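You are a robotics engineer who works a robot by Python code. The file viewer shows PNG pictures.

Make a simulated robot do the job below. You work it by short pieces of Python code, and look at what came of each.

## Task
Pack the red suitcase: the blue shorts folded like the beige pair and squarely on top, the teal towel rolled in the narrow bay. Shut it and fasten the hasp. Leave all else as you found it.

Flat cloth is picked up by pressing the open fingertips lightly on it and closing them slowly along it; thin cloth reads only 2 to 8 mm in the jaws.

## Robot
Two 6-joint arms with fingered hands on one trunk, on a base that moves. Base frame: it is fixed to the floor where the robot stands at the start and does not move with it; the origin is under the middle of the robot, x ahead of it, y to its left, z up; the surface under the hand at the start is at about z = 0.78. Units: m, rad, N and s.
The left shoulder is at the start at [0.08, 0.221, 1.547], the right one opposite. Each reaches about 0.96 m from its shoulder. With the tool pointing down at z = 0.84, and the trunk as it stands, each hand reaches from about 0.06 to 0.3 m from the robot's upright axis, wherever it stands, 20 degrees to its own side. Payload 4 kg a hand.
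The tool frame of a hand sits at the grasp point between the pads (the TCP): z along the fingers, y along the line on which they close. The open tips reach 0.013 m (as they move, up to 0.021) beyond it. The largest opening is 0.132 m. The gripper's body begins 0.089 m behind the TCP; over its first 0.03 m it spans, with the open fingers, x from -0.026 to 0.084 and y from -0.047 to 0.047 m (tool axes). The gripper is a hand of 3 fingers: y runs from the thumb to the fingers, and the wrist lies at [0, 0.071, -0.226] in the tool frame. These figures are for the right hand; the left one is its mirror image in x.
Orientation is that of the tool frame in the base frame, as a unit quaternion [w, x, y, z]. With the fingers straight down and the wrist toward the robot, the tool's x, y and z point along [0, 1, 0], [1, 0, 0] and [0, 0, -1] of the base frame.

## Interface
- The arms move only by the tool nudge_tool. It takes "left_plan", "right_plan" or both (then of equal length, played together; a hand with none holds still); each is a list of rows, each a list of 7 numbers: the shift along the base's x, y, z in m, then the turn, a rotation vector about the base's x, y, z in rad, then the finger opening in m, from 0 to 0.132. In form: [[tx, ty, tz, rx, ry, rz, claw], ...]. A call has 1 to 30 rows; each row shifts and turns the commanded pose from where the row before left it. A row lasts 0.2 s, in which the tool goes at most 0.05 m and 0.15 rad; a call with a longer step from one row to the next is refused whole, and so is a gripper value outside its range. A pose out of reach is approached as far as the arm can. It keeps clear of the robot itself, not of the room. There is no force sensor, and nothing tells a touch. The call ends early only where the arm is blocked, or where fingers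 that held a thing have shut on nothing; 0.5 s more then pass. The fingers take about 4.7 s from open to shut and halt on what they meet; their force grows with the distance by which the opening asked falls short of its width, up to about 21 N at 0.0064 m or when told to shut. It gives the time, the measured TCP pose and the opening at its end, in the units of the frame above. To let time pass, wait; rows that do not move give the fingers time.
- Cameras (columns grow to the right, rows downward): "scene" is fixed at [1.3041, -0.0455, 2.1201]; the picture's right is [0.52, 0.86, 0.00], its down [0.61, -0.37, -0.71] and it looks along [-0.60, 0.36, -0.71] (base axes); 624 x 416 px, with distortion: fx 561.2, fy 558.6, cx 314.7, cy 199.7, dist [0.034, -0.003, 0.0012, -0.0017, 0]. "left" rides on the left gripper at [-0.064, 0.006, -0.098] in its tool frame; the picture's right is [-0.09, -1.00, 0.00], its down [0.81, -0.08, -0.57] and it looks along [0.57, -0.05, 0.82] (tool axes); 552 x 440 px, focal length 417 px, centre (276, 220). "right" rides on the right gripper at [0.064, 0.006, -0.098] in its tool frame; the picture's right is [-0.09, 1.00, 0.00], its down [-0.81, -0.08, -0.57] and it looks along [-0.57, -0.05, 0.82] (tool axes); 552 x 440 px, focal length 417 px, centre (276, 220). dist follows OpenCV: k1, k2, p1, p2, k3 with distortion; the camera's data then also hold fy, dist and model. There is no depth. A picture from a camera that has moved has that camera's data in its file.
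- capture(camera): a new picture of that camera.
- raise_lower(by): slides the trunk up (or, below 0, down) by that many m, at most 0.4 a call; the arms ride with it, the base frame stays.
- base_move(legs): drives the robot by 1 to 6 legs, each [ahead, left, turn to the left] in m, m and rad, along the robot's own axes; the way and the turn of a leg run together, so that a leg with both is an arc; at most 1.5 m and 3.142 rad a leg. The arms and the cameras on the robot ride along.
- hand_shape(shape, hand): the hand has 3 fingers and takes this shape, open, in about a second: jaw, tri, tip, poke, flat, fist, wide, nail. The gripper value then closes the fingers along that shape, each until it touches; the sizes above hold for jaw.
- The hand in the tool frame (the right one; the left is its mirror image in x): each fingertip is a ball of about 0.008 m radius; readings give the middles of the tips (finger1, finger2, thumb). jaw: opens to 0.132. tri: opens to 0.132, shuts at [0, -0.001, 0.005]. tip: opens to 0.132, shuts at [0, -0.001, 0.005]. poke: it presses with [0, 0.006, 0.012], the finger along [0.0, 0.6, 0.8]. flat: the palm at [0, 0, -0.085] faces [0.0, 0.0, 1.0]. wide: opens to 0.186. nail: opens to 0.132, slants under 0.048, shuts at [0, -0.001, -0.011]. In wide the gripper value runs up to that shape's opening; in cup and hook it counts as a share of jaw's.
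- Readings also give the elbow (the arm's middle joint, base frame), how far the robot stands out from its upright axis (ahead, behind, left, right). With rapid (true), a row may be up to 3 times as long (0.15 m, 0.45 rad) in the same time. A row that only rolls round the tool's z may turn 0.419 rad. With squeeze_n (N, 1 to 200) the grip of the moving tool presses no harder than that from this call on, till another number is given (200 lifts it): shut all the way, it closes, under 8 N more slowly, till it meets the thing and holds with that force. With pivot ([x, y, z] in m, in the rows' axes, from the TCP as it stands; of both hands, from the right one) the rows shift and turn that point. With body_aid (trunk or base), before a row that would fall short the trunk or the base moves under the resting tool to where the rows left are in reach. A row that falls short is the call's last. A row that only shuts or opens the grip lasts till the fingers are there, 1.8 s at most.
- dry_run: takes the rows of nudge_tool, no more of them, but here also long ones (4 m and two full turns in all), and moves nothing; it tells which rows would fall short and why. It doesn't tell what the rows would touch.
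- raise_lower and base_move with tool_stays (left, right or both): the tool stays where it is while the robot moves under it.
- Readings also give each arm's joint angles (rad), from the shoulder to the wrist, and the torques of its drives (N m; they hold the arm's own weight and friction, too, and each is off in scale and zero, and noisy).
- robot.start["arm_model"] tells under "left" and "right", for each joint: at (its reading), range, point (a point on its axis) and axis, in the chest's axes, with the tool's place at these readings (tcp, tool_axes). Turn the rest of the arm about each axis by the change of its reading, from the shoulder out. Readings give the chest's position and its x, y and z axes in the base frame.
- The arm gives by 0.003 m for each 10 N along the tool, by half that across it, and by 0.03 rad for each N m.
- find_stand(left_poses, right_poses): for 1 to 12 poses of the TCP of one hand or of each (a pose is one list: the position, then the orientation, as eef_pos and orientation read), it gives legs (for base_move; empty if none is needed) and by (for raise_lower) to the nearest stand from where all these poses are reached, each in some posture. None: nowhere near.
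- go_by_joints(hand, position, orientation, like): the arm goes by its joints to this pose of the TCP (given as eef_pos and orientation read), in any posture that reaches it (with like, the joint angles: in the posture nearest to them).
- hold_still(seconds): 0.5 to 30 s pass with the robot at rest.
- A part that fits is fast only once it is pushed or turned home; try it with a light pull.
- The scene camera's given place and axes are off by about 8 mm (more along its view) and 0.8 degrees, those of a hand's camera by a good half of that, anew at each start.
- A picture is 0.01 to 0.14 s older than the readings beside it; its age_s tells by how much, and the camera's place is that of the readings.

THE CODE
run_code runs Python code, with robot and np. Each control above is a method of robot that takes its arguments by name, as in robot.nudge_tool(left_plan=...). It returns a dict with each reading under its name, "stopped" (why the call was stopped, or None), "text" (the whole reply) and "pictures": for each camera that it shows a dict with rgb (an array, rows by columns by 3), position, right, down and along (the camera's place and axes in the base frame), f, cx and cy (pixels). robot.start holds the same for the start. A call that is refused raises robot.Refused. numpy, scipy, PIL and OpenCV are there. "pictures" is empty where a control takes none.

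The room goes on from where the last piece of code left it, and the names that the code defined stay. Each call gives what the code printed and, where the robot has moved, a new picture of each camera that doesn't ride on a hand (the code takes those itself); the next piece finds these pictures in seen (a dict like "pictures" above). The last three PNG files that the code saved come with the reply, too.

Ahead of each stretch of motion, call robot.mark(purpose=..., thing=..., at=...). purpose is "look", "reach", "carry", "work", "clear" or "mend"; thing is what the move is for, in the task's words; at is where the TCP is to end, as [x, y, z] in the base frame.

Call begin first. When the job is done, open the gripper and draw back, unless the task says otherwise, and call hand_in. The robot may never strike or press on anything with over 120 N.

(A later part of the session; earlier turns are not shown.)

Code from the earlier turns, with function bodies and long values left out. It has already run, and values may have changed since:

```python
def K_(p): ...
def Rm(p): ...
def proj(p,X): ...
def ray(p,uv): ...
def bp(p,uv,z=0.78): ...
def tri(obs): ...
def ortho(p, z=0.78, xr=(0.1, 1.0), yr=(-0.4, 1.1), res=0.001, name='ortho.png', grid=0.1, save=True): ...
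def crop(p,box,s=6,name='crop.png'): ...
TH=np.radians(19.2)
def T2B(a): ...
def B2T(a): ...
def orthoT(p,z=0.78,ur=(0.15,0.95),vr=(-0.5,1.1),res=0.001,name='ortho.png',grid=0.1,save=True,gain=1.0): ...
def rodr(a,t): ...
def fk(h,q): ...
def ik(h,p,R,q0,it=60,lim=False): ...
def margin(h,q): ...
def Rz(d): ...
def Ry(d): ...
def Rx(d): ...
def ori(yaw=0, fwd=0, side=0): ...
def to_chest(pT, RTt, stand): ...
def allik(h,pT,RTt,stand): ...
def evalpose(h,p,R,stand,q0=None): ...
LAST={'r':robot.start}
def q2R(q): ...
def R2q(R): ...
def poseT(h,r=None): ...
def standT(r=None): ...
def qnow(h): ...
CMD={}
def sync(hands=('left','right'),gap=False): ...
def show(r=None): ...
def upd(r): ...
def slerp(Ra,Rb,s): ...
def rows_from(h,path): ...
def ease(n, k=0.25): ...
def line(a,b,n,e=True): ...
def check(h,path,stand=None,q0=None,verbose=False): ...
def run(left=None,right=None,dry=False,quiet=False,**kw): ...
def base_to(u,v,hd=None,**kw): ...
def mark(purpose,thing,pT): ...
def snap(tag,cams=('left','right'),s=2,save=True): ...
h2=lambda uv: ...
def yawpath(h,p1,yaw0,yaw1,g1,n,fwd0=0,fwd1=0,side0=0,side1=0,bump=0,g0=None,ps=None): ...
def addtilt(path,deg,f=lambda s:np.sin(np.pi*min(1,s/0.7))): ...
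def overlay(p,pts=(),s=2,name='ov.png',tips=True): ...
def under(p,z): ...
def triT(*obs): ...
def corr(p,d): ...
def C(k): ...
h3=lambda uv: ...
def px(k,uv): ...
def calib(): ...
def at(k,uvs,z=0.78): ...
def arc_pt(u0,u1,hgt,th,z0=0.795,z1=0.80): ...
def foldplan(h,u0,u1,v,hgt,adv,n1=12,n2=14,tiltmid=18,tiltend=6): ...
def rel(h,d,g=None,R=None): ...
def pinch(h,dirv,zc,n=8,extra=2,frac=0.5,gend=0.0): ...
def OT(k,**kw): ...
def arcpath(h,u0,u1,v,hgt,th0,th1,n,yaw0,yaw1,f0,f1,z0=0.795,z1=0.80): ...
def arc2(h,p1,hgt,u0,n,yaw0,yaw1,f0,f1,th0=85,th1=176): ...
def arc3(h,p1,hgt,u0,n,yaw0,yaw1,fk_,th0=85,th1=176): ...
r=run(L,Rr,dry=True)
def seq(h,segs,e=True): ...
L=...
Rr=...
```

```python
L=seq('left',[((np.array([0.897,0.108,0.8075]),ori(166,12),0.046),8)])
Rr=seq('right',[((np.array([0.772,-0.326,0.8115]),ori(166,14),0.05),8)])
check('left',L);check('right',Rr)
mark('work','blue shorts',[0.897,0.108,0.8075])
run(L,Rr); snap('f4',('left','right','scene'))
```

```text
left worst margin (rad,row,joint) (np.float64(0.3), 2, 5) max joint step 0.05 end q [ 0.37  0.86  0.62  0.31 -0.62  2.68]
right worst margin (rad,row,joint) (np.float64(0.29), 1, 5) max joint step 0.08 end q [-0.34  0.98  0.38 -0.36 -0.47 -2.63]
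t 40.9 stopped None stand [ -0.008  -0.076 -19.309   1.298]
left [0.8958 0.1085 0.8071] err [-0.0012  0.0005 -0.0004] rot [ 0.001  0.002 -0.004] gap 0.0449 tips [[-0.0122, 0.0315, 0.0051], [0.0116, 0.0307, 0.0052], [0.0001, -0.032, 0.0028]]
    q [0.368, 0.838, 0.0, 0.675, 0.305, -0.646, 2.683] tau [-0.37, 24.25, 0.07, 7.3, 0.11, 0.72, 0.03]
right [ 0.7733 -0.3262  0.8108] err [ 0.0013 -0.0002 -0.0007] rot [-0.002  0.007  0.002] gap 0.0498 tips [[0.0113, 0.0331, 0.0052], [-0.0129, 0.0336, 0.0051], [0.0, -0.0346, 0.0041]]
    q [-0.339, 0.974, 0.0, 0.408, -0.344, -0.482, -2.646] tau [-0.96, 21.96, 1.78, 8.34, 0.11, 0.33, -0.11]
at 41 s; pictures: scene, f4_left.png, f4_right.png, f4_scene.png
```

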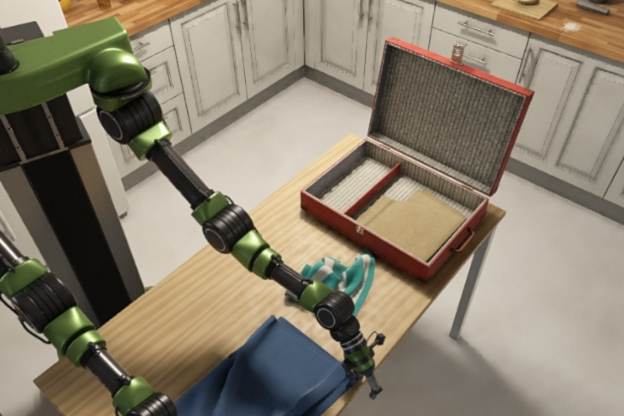

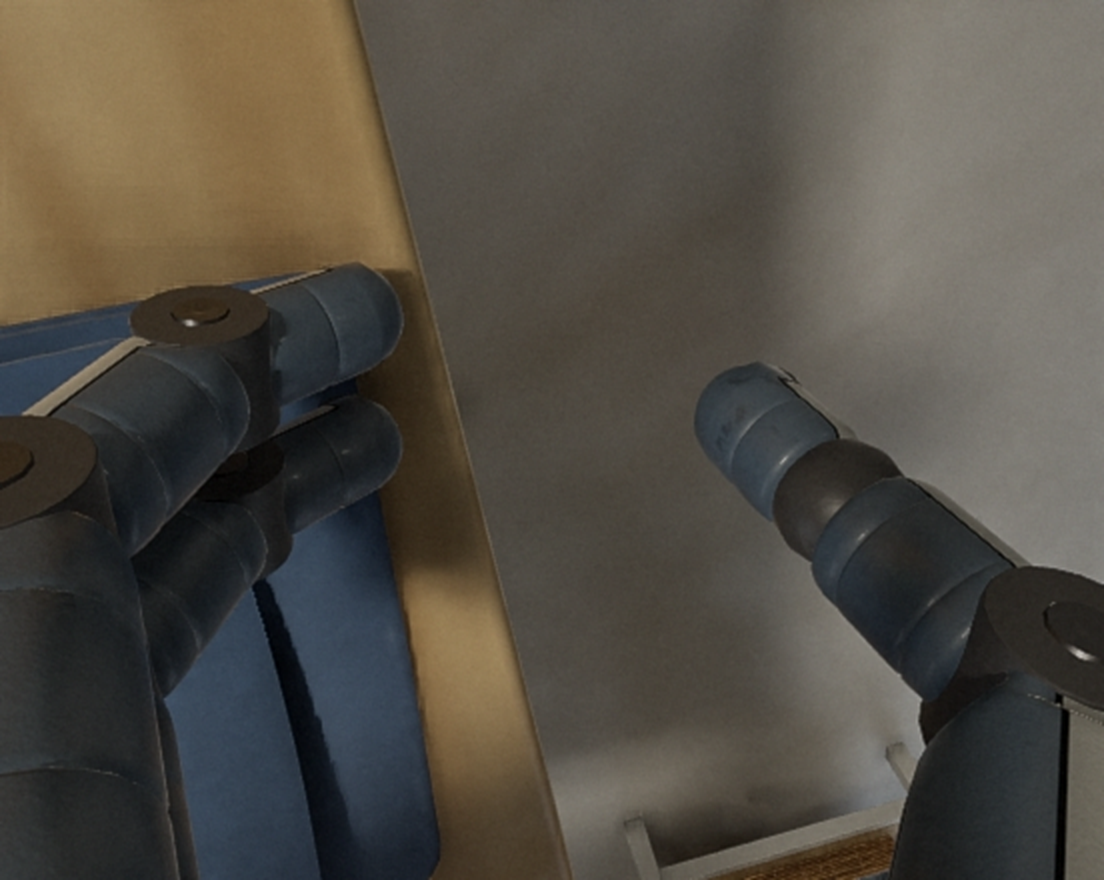

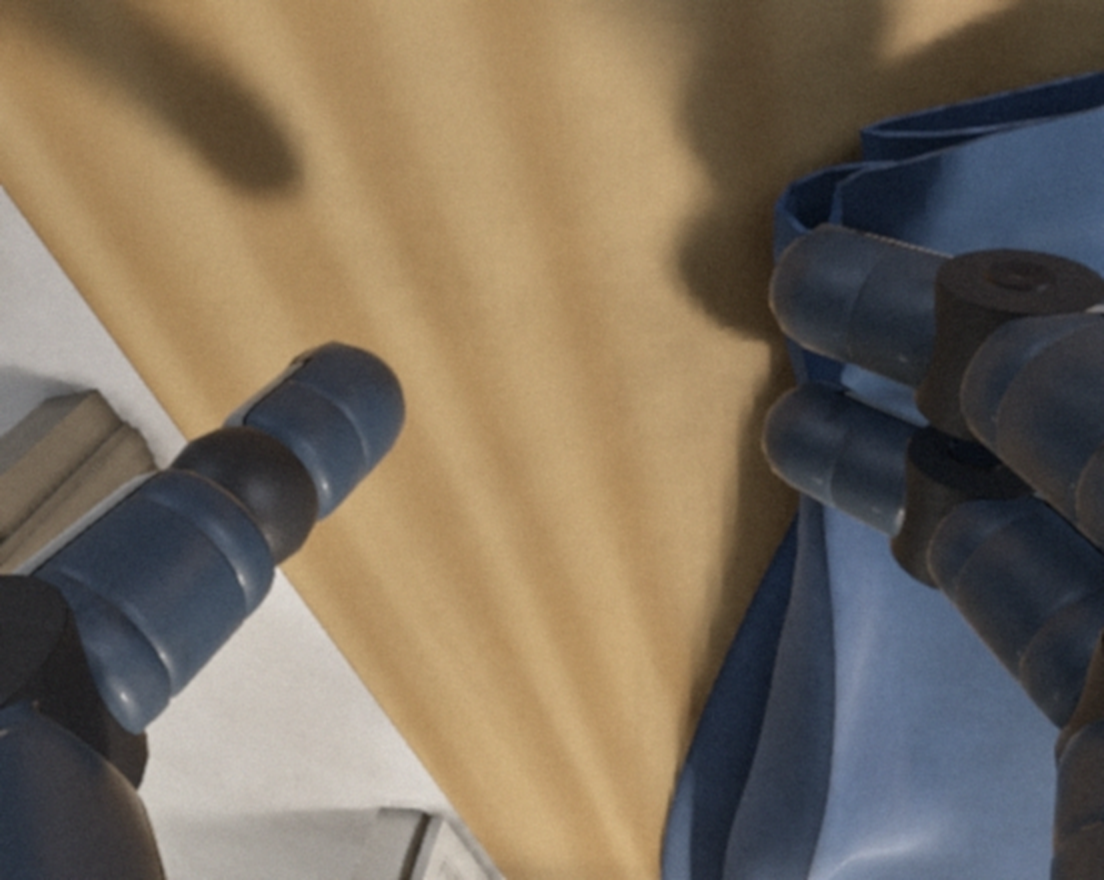

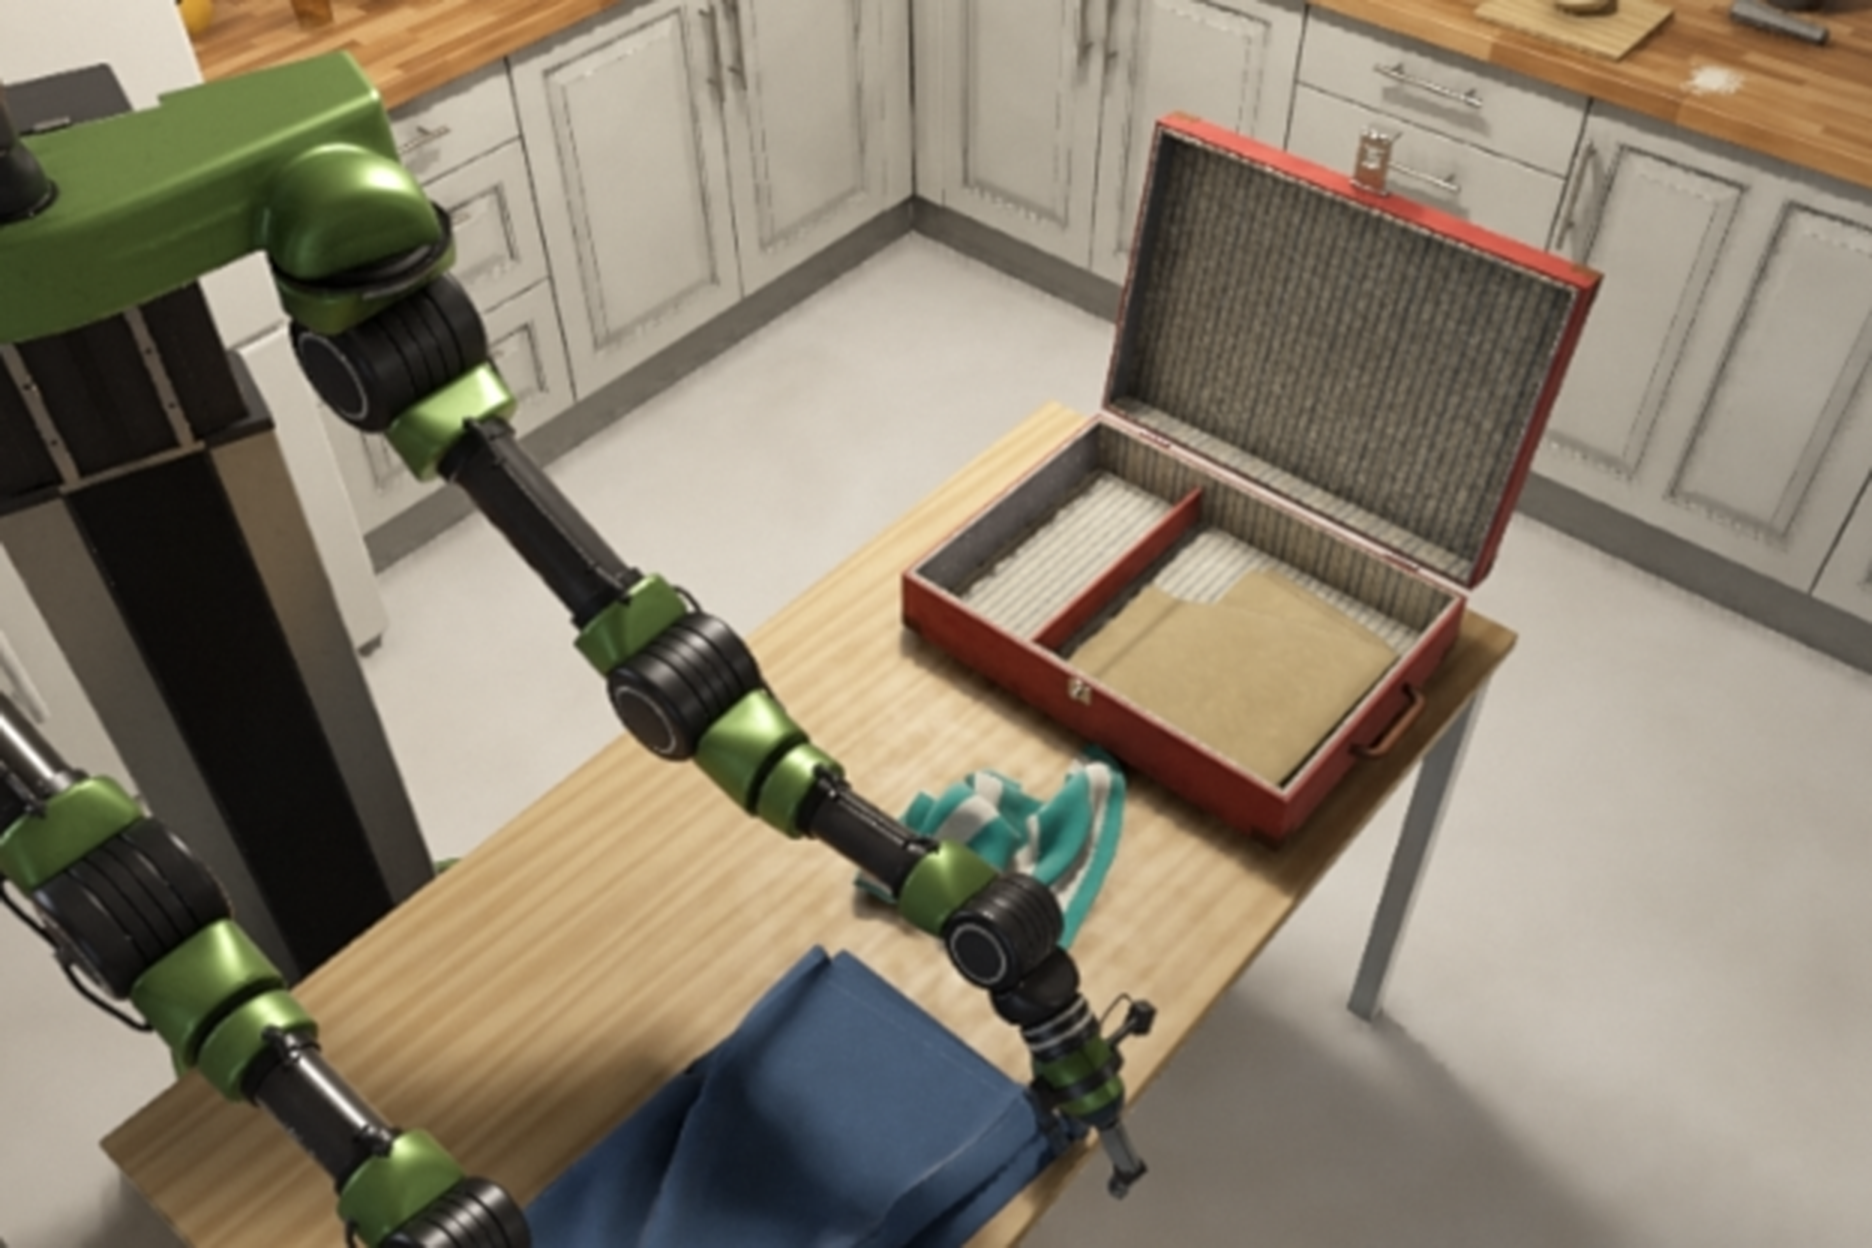

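```python
L=line(CMD['left'],(np.array([0.86,0.09,0.86]),ori(160,8),0.05),4,False); L+=line(L[-1],(np.array([0.76,0.02,0.95]),ori(135,0),0.06),8)
Rr=line(CMD['right'],(np.array([0.785,-0.326,0.835]),ori(166,16),0.05),4,False); Rr+=line(Rr[-1],(np.array([0.68,-0.33,0.93]),ori(150,8),0.06),8)
check('left',L);check('right',Rr)
mark('clear','blue shorts',[0.76,0.02,0.95])
run(L,Rr); snap('f5',('left','right','scene'))
```

```text
left worst margin (rad,row,joint) (np.float64(0.3), 1, 5) max joint step 0.1 end q [ 0.27  0.68  1.45  0.44 -1.57  2.55]
right worst margin (rad,row,joint) (np.float64(0.33), 5, 5) max joint step 0.18 end q [-0.36  0.71  1.3  -0.36 -1.27 -2.59]
t 44.7 stopped None stand [ -0.008  -0.076 -19.309   1.298]
left [0.7584 0.0208 0.9508] err [-0.0016  0.0008  0.0008] rot [ 0.002  0.    -0.001] gap 0.0591 tips [[-0.0111, 0.0373, 0.0055], [0.0121, 0.0363, 0.0049], [0.0001, -0.0387, 0.003]]
    q [0.274, 0.667, 0.0, 1.475, 0.436, -1.578, 2.55] tau [-0.05, 21.01, 0.14, 6.04, 0.21, 0.68, -0.06]
right [ 0.6799 -0.3299  0.9305] err [-0.0001  0.0001  0.0005] rot [-0.001  0.005  0.002] gap 0.0591 tips [[0.0121, 0.0369, 0.0056], [-0.0119, 0.0368, 0.0052], [0.0001, -0.0395, 0.0046]]
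    q [-0.365, 0.7, 0.0, 1.316, -0.361, -1.274, -2.597] tau [-0.99, 20.41, 1.75, 8.36, 0.02, 0.4, -0.06]
at 45 s; pictures: scene, f5_left.png, f5_right.png, f5_scene.png
```

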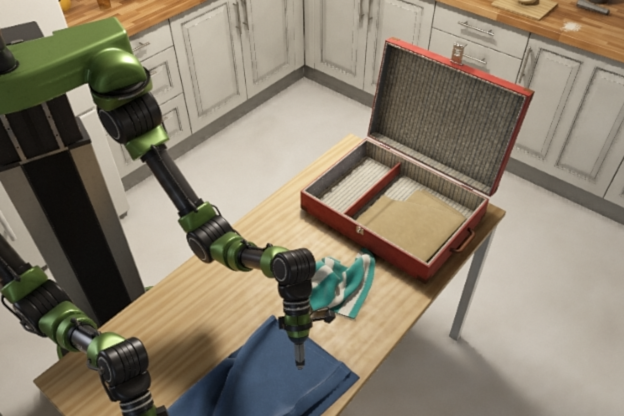

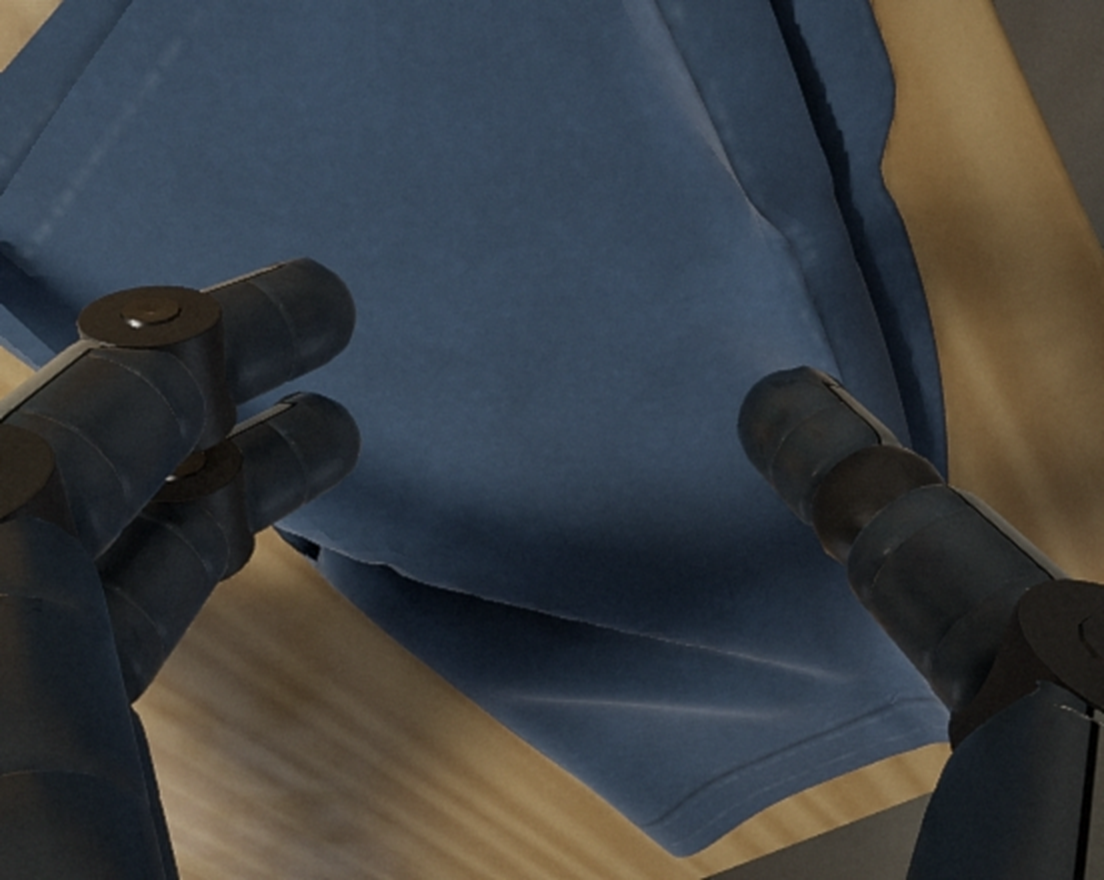

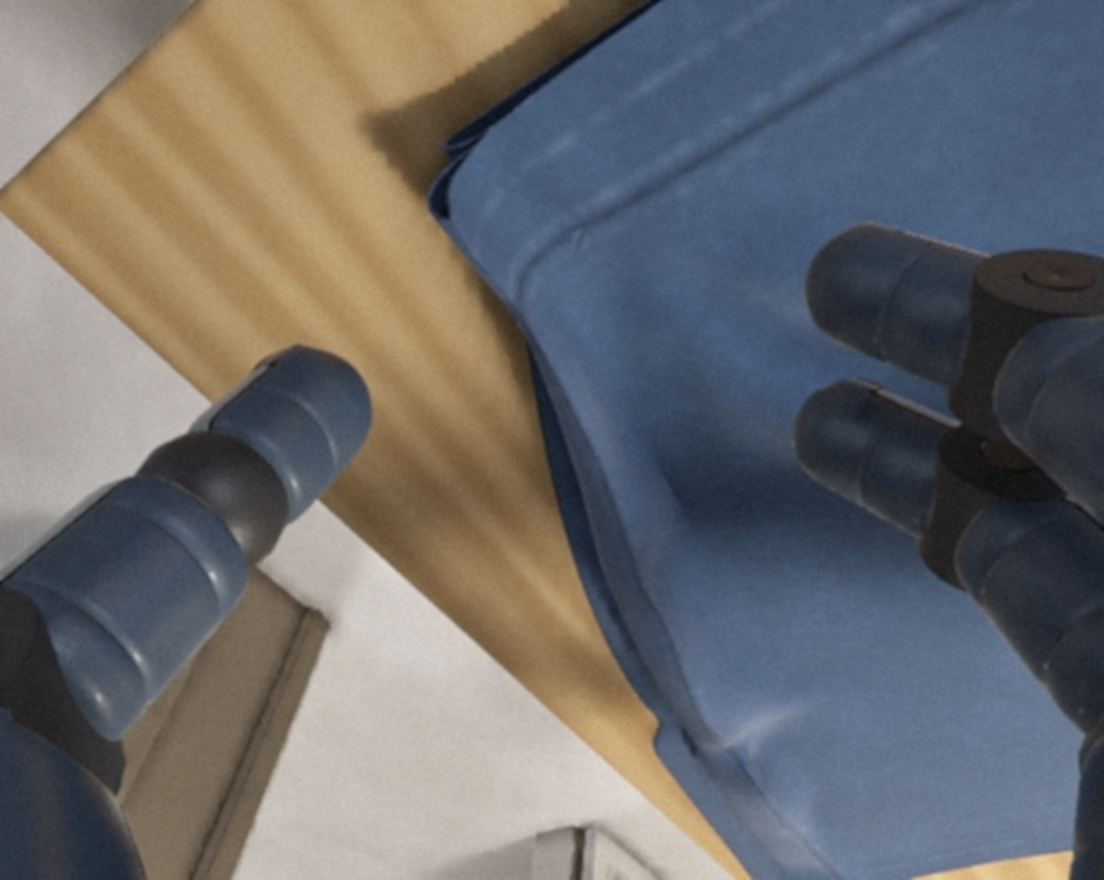

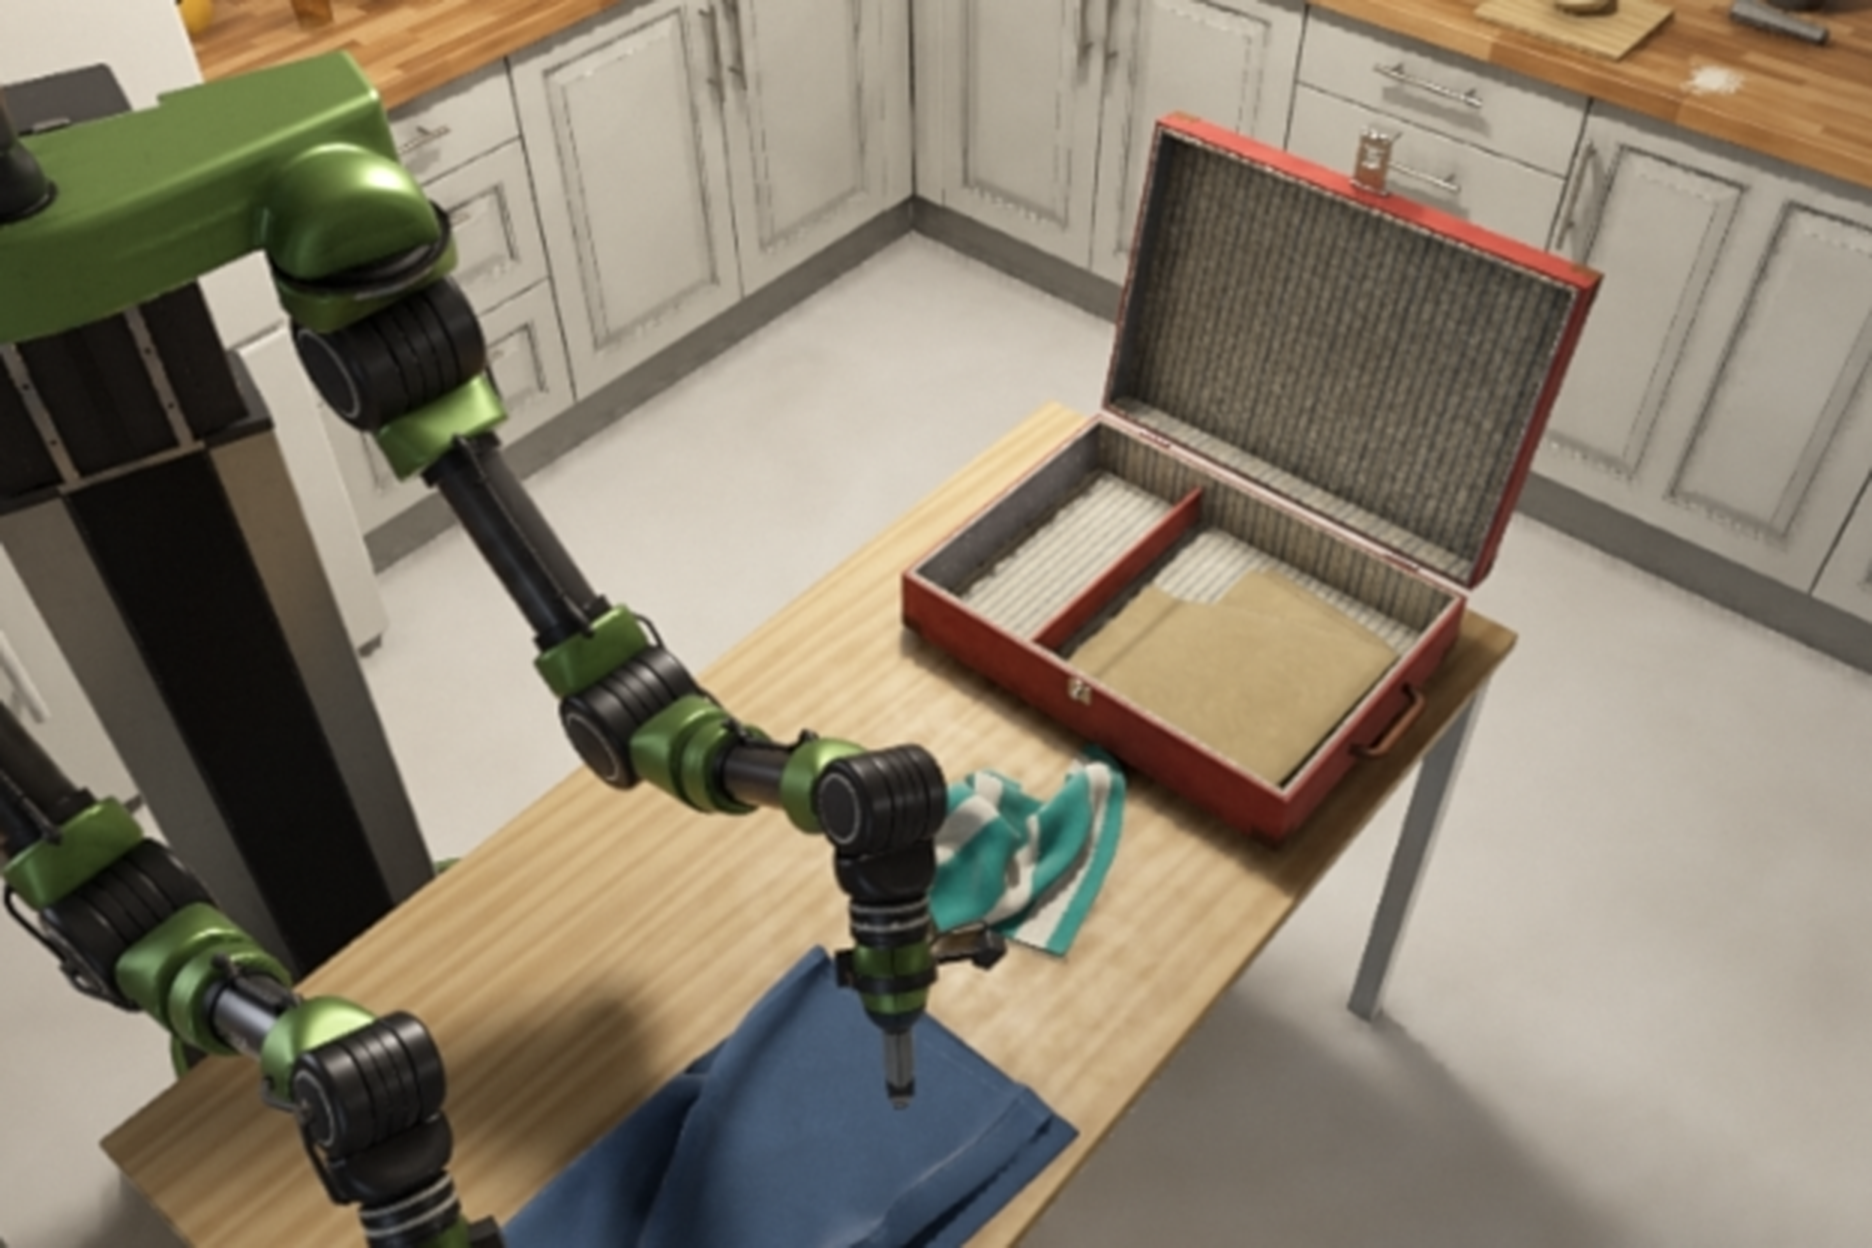

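```python
OT('f5s',z=0.79,ur=(0.4,0.95),vr=(-0.45,0.3),res=0.0006,name='a.png',grid=0.05,gain=1.5)
OT('f5l',z=0.79,ur=(0.4,0.95),vr=(-0.45,0.3),res=0.0006,name='b.png',grid=0.05,gain=1.7)
OT('f5r',z=0.79,ur=(0.4,0.95),vr=(-0.45,0.3),res=0.0006,name='c.png',grid=0.05,gain=1.2)
```

```text
at 45 s; pictures: a.png, b.png, c.png
```

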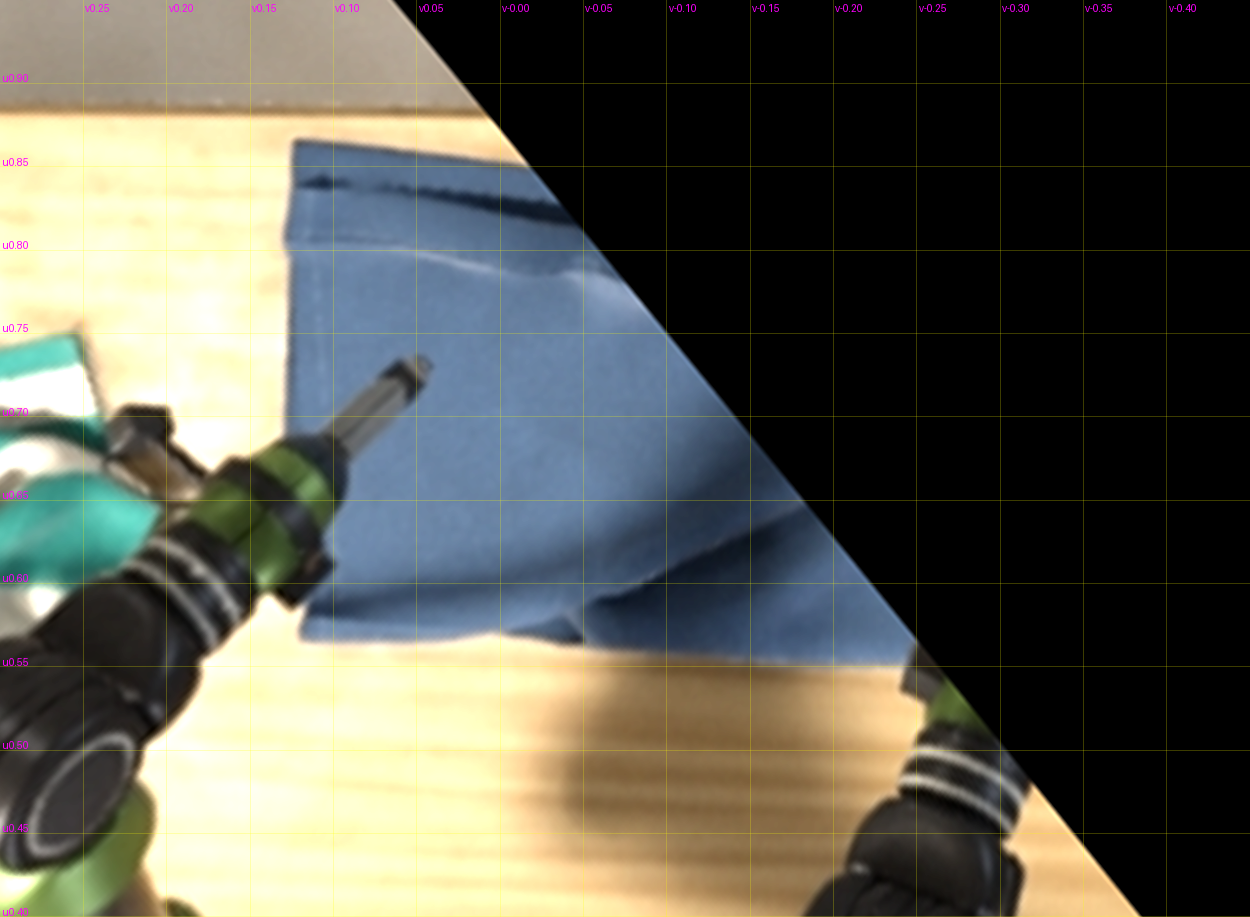

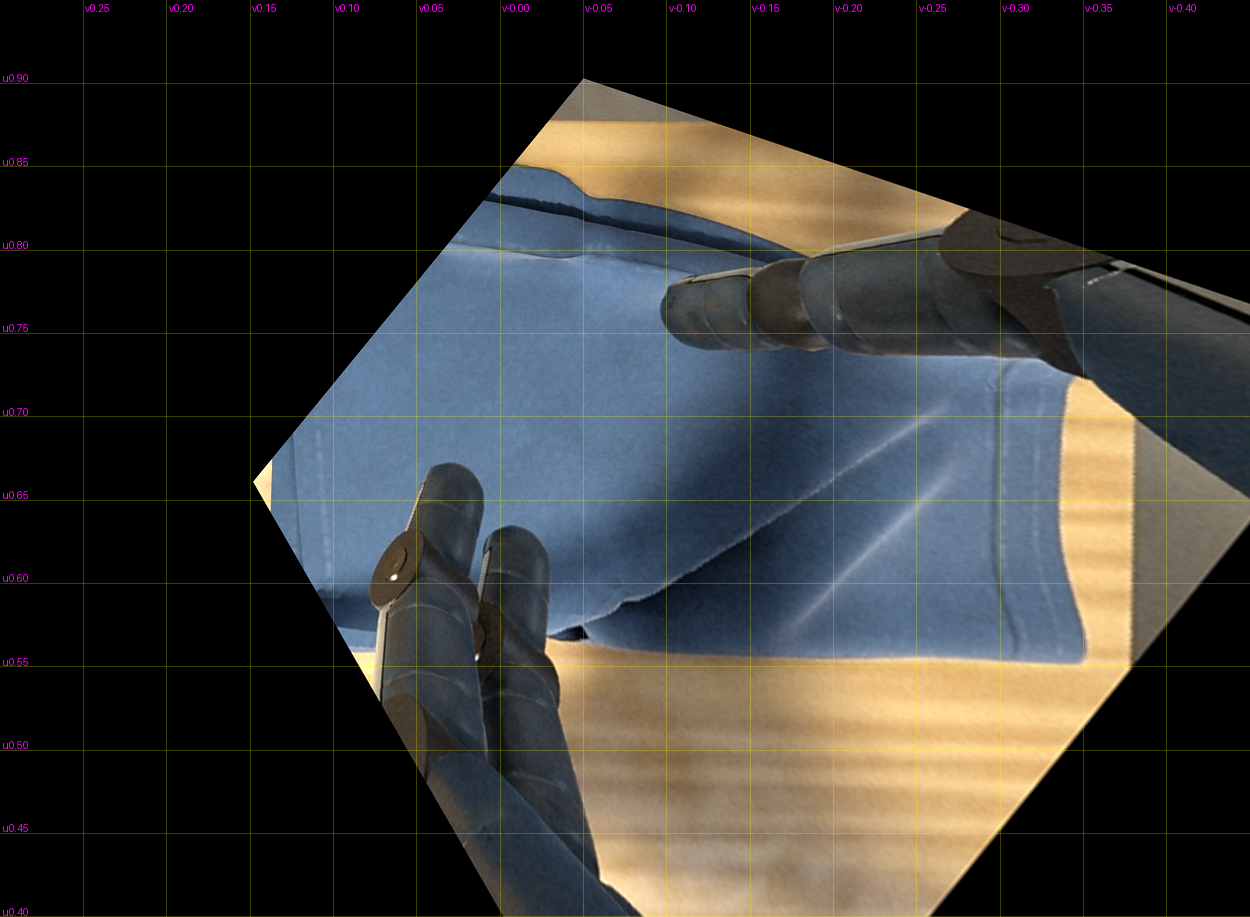

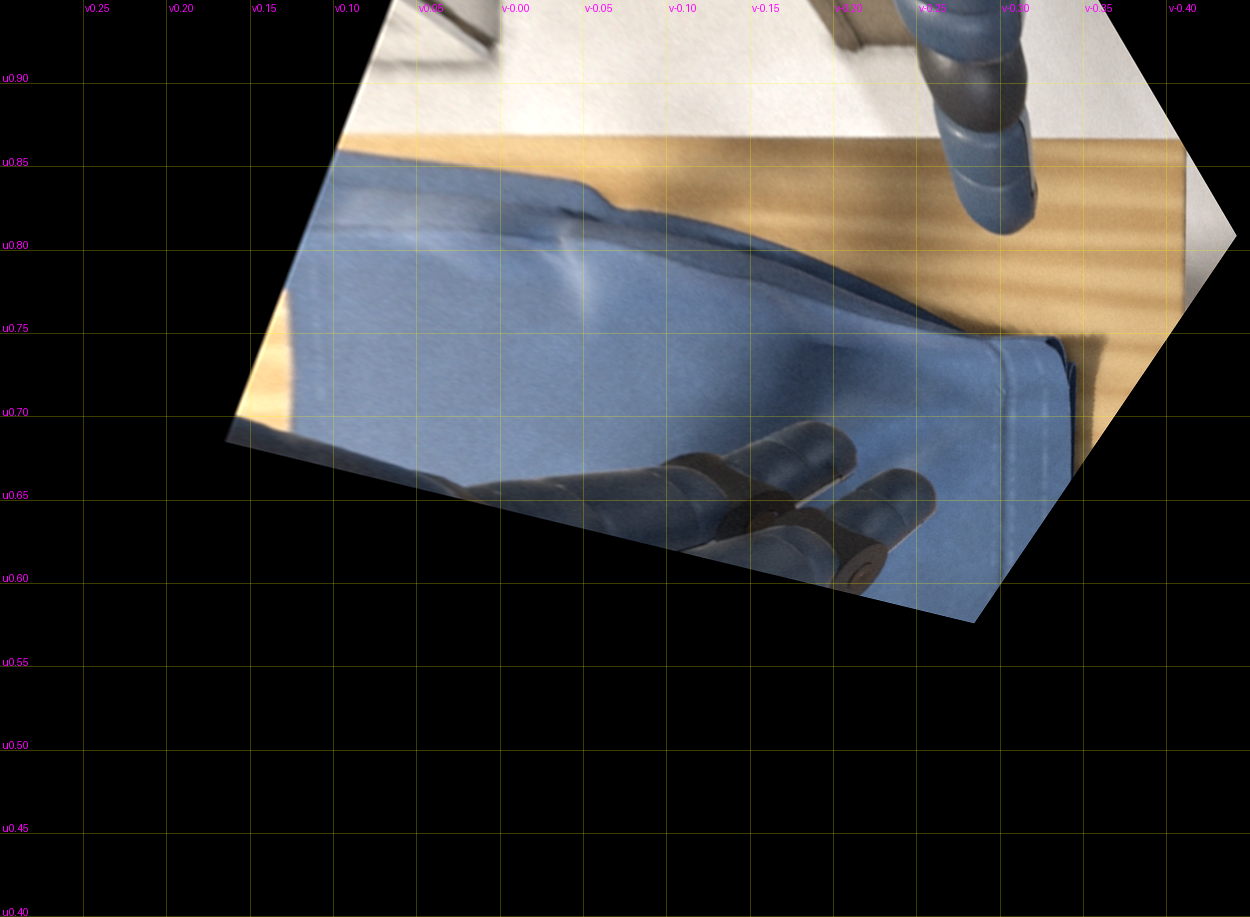

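```python
def segdist(a,b,c,d):
    t=np.linspace(0,1,12)[:,None]; A=a+(b-a)*t; B=c+(d-c)*t
    return np.linalg.norm(A[:,None]-B[None],axis=2).min()
def caps(h,q):
    p,R,pts,axs=fk(h,q); S,E,W=pts[1],pts[2],pts[4]; sx=1 if h=='right' else -1
    a6=axs[4]
    return [('up',S,E,0.055),('elb',E-0.03*axs[2],E+0.03*axs[2],0.06),('fore',E,W,0.048),('wr',W-0.02*a6,W+0.02*a6,0.052),('neck',W,p+R@[0,0.0,-0.13],0.042),('hand',p+R@[0,0,-0.13],p+R@[0,0,-0.04],0.035),('cam',p+R@[sx*0.03,0,-0.11],p+R@[sx*0.068,0.006,-0.1],0.018)]
def selfgap(ql,qr):
    best=(9,)
    for n,a,b,r in caps('left',ql):
        for m,c,d,s in caps('right',qr):
            g=segdist(a,b,c,d)-r-s
            if g<best[0]: best=(round(g,3),n,m)
    return best
def bodygap(h,q):
    best=9
    for n,a,b,r in caps(h,q)[1:]:
        for t in np.linspace(0,1,8):
            x=a+(b-a)*t; d=np.hypot(max(0,abs(x[0]+0.01)-0.085),max(0,abs(x[1])-0.105)); best=min(best,d-r)
    return round(best,3)
LEGS=[(0.257,-0.37),(0.27,0.88),(-0.167,-0.536)]
def basegap(st):
    g=[]
    for l in LEGS:
        d=(Rz(-st[2])@np.array([l[0]-st[0],l[1]-st[1],0]))[:2]; e=np.maximum(np.abs(d)-[0.14,0.115],0); g.append(np.linalg.norm(e)-0.13-0.025)
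    a=np.radians(st[2]); col=0.222-(st[0]+0.075*np.cos(a)+0.105*abs(np.sin(a)))
    return round(min(g),3),round(col,3)
def FT(u,F,T,fwd=0):
    # pose from the places (v,z) of the fingers' and the thumb's tips; yaw 90
    F=np.array(F,float);T=np.array(T,float); d=F-T; sep=np.linalg.norm(d); side=np.degrees(np.arctan2(d[1],d[0]))
    R=ori(90,fwd,side); mid=np.r_[u,(F+T)/2]; return (mid-R@np.array([0,-0.0005,0.0045]),R,max(sep-0.0165,0))
key=[((-0.28,0.796),(-0.422,0.764)),((-0.365,0.796),(-0.422,0.766)),((-0.378,0.797),(-0.402,0.802))]
res=[]
for u0 in [0.0,0.02,0.04]:
 for v0 in [-0.08,-0.04,0.0,0.05]:
  for hd in [-30,-40,-50]:
   st=(u0,v0,hd,1.298); bg=basegap(st)
   if bg[0]<0.055 or bg[1]<0.05: continue
   for fl,fr in [(0,15),(8,22),(15,30)]:
    m=9;sg=(9,);ok=True
    for F,T in key:
        a=FT(0.72,F,T,fl);b=FT(0.585,F,T,fr)
        ql=evalpose('left',a[0],a[1],st);qr=evalpose('right',b[0],b[1],st)
        if ql is None or qr is None: ok=False;break
        m=min(m,margin('left',ql).min(),margin('right',qr).min()); sg=min(sg,selfgap(ql,qr))
    if ok: res.append((round(m,2),sg,st,bg,fl,fr))
for r_ in sorted(res,key=lambda r:-min(r[0],r[1][0]*8))[:14]: print(r_)
```

```text
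(np.float64(0.42), (np.float64(0.02), 'fore', 'wr'), (0.04, 0.0, -50, 1.298), (np.float64(0.128), np.float64(0.053)), 15, 30)
(np.float64(0.71), (np.float64(0.012), 'fore', 'wr'), (0.04, -0.04, -50, 1.298), (np.float64(0.097), np.float64(0.053)), 15, 30)
(np.float64(0.67), (np.float64(0.009), 'fore', 'wr'), (0.02, -0.04, -50, 1.298), (np.float64(0.11), np.float64(0.073)), 15, 30)
(np.float64(0.68), (np.float64(0.009), 'fore', 'wr'), (0.04, -0.08, -40, 1.298), (np.float64(0.058), np.float64(0.057)), 15, 30)
(np.float64(0.5), (np.float64(0.007), 'fore', 'wr'), (0.0, -0.04, -50, 1.298), (np.float64(0.123), np.float64(0.093)), 15, 30)
(np.float64(0.56), (np.float64(0.007), 'fore', 'wr'), (0.02, -0.08, -40, 1.298), (np.float64(0.073), np.float64(0.077)), 15, 30)
(np.float64(0.27), (np.float64(0.005), 'fore', 'wr'), (0.0, -0.08, -40, 1.298), (np.float64(0.088), np.float64(0.097)), 15, 30)
(np.float64(0.62), (np.float64(0.004), 'fore', 'wr'), (0.04, -0.04, -50, 1.298), (np.float64(0.097), np.float64(0.053)), 8, 22)
(np.float64(0.41), (np.float64(0.002), 'fore', 'wr'), (0.02, -0.04, -50, 1.298), (np.float64(0.11), np.float64(0.073)), 8, 22)
(np.float64(0.64), (np.float64(0.002), 'fore', 'wr'), (0.04, -0.08, -50, 1.298), (np.float64(0.067), np.float64(0.053)), 15, 30)
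(np.float64(0.49), (np.float64(0.001), 'fore', 'wr'), (0.04, -0.08, -40, 1.298), (np.float64(0.058), np.float64(0.057)), 8, 22)
(np.float64(0.68), (np.float64(0.0), 'fore', 'wr'), (0.02, -0.08, -50, 1.298), (np.float64(0.079), np.float64(0.073)), 15, 30)
(np.float64(0.7), (np.float64(-0.002), 'fore', 'wr'), (0.0, -0.08, -50, 1.298), (np.float64(0.092), np.float64(0.093)), 15, 30)
(np.float64(0.6), (np.float64(-0.005), 'fore', 'wr'), (0.04, -0.08, -50, 1.298), (np.float64(0.067), np.float64(0.053)), 8, 22)
at 45 s; pictures: none, as the robot has not moved
```

```python
import itertools,time
def oc(inpl,fwd,yaw=90,rot=90): return Rz(rot)@ori(yaw,inpl,-fwd)
def fastik(h,p,R,st,q0):
    pc,Rc=to_chest(p,R,st); q,e=ik(h,pc,Rc,q0,it=40); return (q if e<1e-3 else None)
QP={'left':np.array([0.2,0.6,1.3,0.5,-1.2,2.5]),'right':np.array([-0.3,0.6,1.3,-0.5,-1.2,-2.5])}
QZ={'left':np.array([0,0.6,1.3,0,-1.5,0.]),'right':np.array([0,0.6,1.3,0,-1.5,0.])}
KEY=[(0.47,1.33),(0.62,1.25),(0.80,1.07),(0.68,1.02),(0.575,0.86)]
t0=time.time();res=[]
for v0,hd,zc in itertools.product([0.2,0.3,0.4],[0,15,30],[1.4,1.5]):
    st=(0.03,v0,hd,zc)
    for il,ir,ry in [(0,25,90),(-10,12,90),(0,25,-90)]:
        worst=9;sg=(9,);ch=[]
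        for k,(u,z) in enumerate(KEY):
            best=(-9,)
            for f in ([10,30,50,70] if k<4 else [30,40]):
                ql=fastik('left',[u,0.68,z],oc(il,min(f,50)),st,QP['left']);qr=fastik('right',[u,0.525,z],oc(ir,f,ry),st,(QP if ry>0 else QZ)['right'])
                if ql is None or qr is None: continue
                m=min(margin('left',ql).min(),margin('right',qr).min(),abs(ql[4])-0.2,abs(qr[4])-0.2); g=selfgap(ql,qr)
                sc=min(m,g[0]*8)
                if sc>best[0]: best=(sc,f,round(m,2),g[0])
            worst=min(worst,best[0]);ch.append(best[1:])
        res.append((round(worst,2),st,il,ir,ry,ch))
print(time.time()-t0)
for opt in [(0,25,90),(-10,12,90),(0,25,-90)]:
    for r_ in sorted([r for r in res if r[2:5]==opt],key=lambda r:-r[0])[:4]: print(str(r_).replace('np.float64',''))
```

```text
6.05333399772644
((0.16), (0.03, 0.2, 15, 1.5), 0, 25, 90, [(50, (0.16), (0.085)), (50, (0.46), (0.102)), (30, (0.24), (0.102)), (30, (0.42), (0.102)), (40, (0.44), (0.102))])
((0.12), (0.03, 0.3, 30, 1.5), 0, 25, 90, [(70, (0.12), (0.102)), (50, (0.25), (0.102)), (30, (0.14), (0.102)), (30, (0.35), (0.102)), (40, (0.19), (0.102))])
((0.06), (0.03, 0.2, 30, 1.4), 0, 25, 90, [(50, (0.06), (0.102)), (50, (0.27), (0.102)), (30, (0.36), (0.102)), (30, (0.47), (0.102)), (30, (0.45), (0.102))])
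((0.01), (0.03, 0.2, 15, 1.4), 0, 25, 90, [(50, (0.01), (0.093)), (50, (0.24), (0.102)), (30, (0.43), (0.102)), (30, (0.44), (0.102)), (30, (0.53), (0.102))])
((0.25), (0.03, 0.2, 15, 1.5), -10, 12, 90, [(50, (0.25), (0.072)), (50, (0.5), (0.089)), (30, (0.33), (0.1)), (30, (0.62), (0.098)), (30, (0.39), (0.089))])
((0.12), (0.03, 0.3, 30, 1.5), -10, 12, 90, [(50, (0.12), (0.1)), (50, (0.35), (0.1)), (50, (0.3), (0.1)), (30, (0.44), (0.1)), (40, (0.4), (0.1))])
((0.04), (0.03, 0.2, 30, 1.4), -10, 12, 90, [(50, (0.04), (0.1)), (50, (0.31), (0.099)), (50, (0.39), (0.1)), (30, (0.56), (0.097)), (30, (0.6), (0.095))])
((0.04), (0.03, 0.3, 15, 1.5), -10, 12, 90, [(50, (0.04), (0.089)), (50, (0.33), (0.1)), (30, (0.42), (0.1)), (30, (0.53), (0.1)), (40, (0.45), (0.1))])
((-0.05), (0.03, 0.2, 15, 1.5), 0, 25, -90, [(70, (-0.05), (0.081)), (70, (0.29), (0.081)), (50, (0.24), (0.076)), (30, (0.48), (0.076)), (40, (0.44), (0.076))])
((-0.14), (0.03, 0.2, 0, 1.4), 0, 25, -90, [(70, (-0.14), (0.072)), (70, (0.2), (0.081)), (70, (0.3), (0.081)), (50, (0.5), (0.076)), (30, (0.64), (0.076))])
((-0.14), (0.03, 0.3, 0, 1.5), 0, 25, -90, [(70, (-0.14), (0.081)), (70, (0.27), (0.081)), (70, (0.15), (0.081)), (30, (0.42), (0.076)), (40, (0.33), (0.076))])
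((-0.19), (0.03, 0.3, 15, 1.5), 0, 25, -90, [(70, (-0.19), (0.081)), (70, (0.18), (0.081)), (30, (0.35), (0.076)), (30, (0.26), (0.076)), (40, (0.23), (0.076))])
at 45 s; pictures: none, as the robot has not moved
```

```python
res=[]
for u0,v0,hd in itertools.product([0.0,0.02,0.035],[-0.06,-0.03,0.0,0.03],[-42,-50,-58]):
   st=(u0,v0,hd,1.298); bg=basegap(st)
   if bg[0]<0.06 or bg[1]<0.055: continue
   for fl,fr in [(0,25),(5,30),(8,30)]:
    m=9;sg=(9,);ok=True;bd=9
    for F,T in key:
        a=FT(0.725,F,T,fl);b=FT(0.575,F,T,fr)
        ql=fastik('left',a[0],a[1],st,[0,0.9,0.6,0.3,-1.5,1.5]);qr=fastik('right',b[0],b[1],st,[0,0.6,1.2,-0.5,-1.4,-1.4])
        if ql is None or qr is None: ok=False;break
        m=min(m,margin('left',ql).min(),margin('right',qr).min()); sg=min(sg,selfgap(ql,qr)); bd=min(bd,bodygap('left',ql),bodygap('right',qr))
    if ok: res.append((round(m,2),sg,st,bg,fl,fr,bd))
for r_ in sorted(res,key=lambda r:-min(r[0],r[1][0]*8))[:12]: print(str(r_).replace('np.float64',''))
```

```text
((0.38), ((0.042), 'fore', 'wr'), (0.035, 0.0, -58, 1.298), ((0.136), (0.058)), 5, 30, (0.077))
((0.53), ((0.036), 'fore', 'wr'), (0.035, 0.0, -58, 1.298), ((0.136), (0.058)), 8, 30, (0.077))
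((0.32), ((0.035), 'fore', 'wr'), (0.02, 0.0, -58, 1.298), ((0.144), (0.073)), 8, 30, (0.086))
((0.4), ((0.035), 'fore', 'wr'), (0.035, -0.03, -50, 1.298), ((0.108), (0.058)), 8, 30, (0.064))
((0.6), ((0.032), 'fore', 'wr'), (0.035, -0.03, -58, 1.298), ((0.111), (0.058)), 5, 30, (0.063))
((0.61), ((0.031), 'fore', 'wr'), (0.035, -0.06, -50, 1.298), ((0.085), (0.058)), 5, 30, (0.054))
((0.58), ((0.03), 'fore', 'wr'), (0.02, -0.03, -58, 1.298), ((0.119), (0.073)), 5, 30, (0.073))
((0.29), ((0.029), 'fore', 'wr'), (0.0, -0.03, -58, 1.298), ((0.13), (0.093)), 5, 30, (0.086))
((0.46), ((0.029), 'fore', 'wr'), (0.02, -0.06, -50, 1.298), ((0.095), (0.073)), 5, 30, (0.064))
((0.53), ((0.027), 'fore', 'wr'), (0.035, -0.03, -58, 1.298), ((0.111), (0.058)), 0, 25, (0.073))
((0.63), ((0.027), 'fore', 'wr'), (0.035, -0.03, -58, 1.298), ((0.111), (0.058)), 8, 30, (0.063))
((0.64), ((0.026), 'fore', 'wr'), (0.02, -0.03, -58, 1.298), ((0.119), (0.073)), 8, 30, (0.073))
at 45 s; pictures: none, as the robot has not moved
```

```python
def base_to(u,v,hd=None):
    x,y,th=LAST['r']['robot x, y, heading']; tgt=T2B([u,v,0]); d=Rz(-np.degrees(th))@(tgt-np.array([x,y,0]))
    turn=0 if hd is None else np.radians(hd)+TH-th
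    if abs(turn)>1e-3: d=Rz(-np.degrees(turn)/2)@d*(turn/2)/np.sin(turn/2)
    return [float(d[0]),float(d[1]),float(turn)]
def baseT():
    x,y,th=LAST['r']['robot x, y, heading']; c=B2T([x,y,0]); return (c[0],c[1],np.degrees(th-TH))
def preride(pose,new):
    o=baseT(); Rr_=Rz(o[2]-new[2]); return (Rr_@(pose[0]-[new[0],new[1],0])+[o[0],o[1],0],Rr_@pose[1],pose[2])
NEW=(0.02,-0.025,-57)
hl=FT(0.725,(-0.28,0.796),(-0.422,0.764),4); hr=FT(0.575,(-0.28,0.796),(-0.422,0.764),29)
print(hl[0],hr[0],hl[2])
hl=(hl[0]+[0,0,0.11],hl[1],0.13); hr=(hr[0]+[0,0,0.10],hr[1],0.13)
L=line(CMD['left'],preride(hl,NEW),14); Rr=line(CMD['right'],hr,14)
print(L[-1][0])
ql=check('left',L);qr=check('right',Rr)
st=(NEW[0],NEW[1],NEW[2],1.298); a=check('left',[hl],st,ql[-1]);b=check('right',[hr],st,qr[-1]); print(selfgap(a[0],b[0]))
r=run(L,Rr,dry=True)
if 'fall short' not in r['text']:
    mark('reach','blue shorts',[0.575,-0.35,0.785])
    run(L,Rr); snap('w0',s=1)
```

```text
[ 0.7247 -0.3515  0.7845] [ 0.5728 -0.3514  0.7839] 0.12906098378343006
[0.7432 0.0917 0.8945]
left worst margin (rad,row,joint) (np.float64(0.36), 13, 4) max joint step 0.03 end q [ 0.32  0.65  1.35  0.33 -1.65  2.3 ]
right worst margin (rad,row,joint) (np.float64(0.37), 13, 4) max joint step 0.09 end q [-0.3   0.33  1.76 -0.49 -1.64 -1.52]
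left worst margin (rad,row,joint) (np.float64(0.37), 0, 4) max joint step 0.03 end q [ 0.33  0.67  1.33  0.33 -1.64  2.29]
right worst margin (rad,row,joint) (np.float64(0.63), 0, 4) max joint step 0.55 end q [-0.8   0.67  1.21 -0.42 -1.38 -1.56]
(np.float64(0.031), 'fore', 'wr')
left rows 14 max step 0.008 0.023
right rows 14 max step 0.0103 0.104
every row is in reach
left fingertips at the last pose, as now bent (base frame): [[0.647, 0.362, 0.899], [0.633, 0.342, 0.897], [0.702, 0.311, 0.883]]
right fingertips at the last pose, as now bent (base frame): [[0.636, -0.11, 0.882], [0.657, -0.105, 0.894], [0.671, -0.178, 0.872]]
t 48.0 stopped None stand [ -0.009  -0.076 -19.309   1.298]
left [0.7423 0.0918 0.8953] err [-0.0009  0.0001  0.0008] rot [-0.001 -0.003  0.004] gap 0.1307 tips [[-0.0125, 0.0724, 0.0048], [0.0121, 0.0732, 0.0051], [0.0004, -0.0747, 0.0046]]
    q [0.323, 0.637, 0.0, 1.382, 0.333, -1.653, 2.302] tau [0.24, 20.27, 0.0, 7.73, 0.07, 0.4, -0.03]
right [ 0.573  -0.3509  0.8841] err [0.0002 0.0005 0.0002] rot [-0.001  0.004 -0.002] gap 0.13 tips [[0.0117, 0.0731, 0.0048], [-0.0121, 0.0724, 0.0054], [-0.0004, -0.0742, 0.004]]
    q [-0.307, 0.328, 0.0, 1.768, -0.49, -1.637, -1.513] tau [-1.29, 13.13, 1.74, 8.39, 0.05, 0.13, 0.07]
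at 48 s; pictures: scene, w0_left.png, w0_right.png
```

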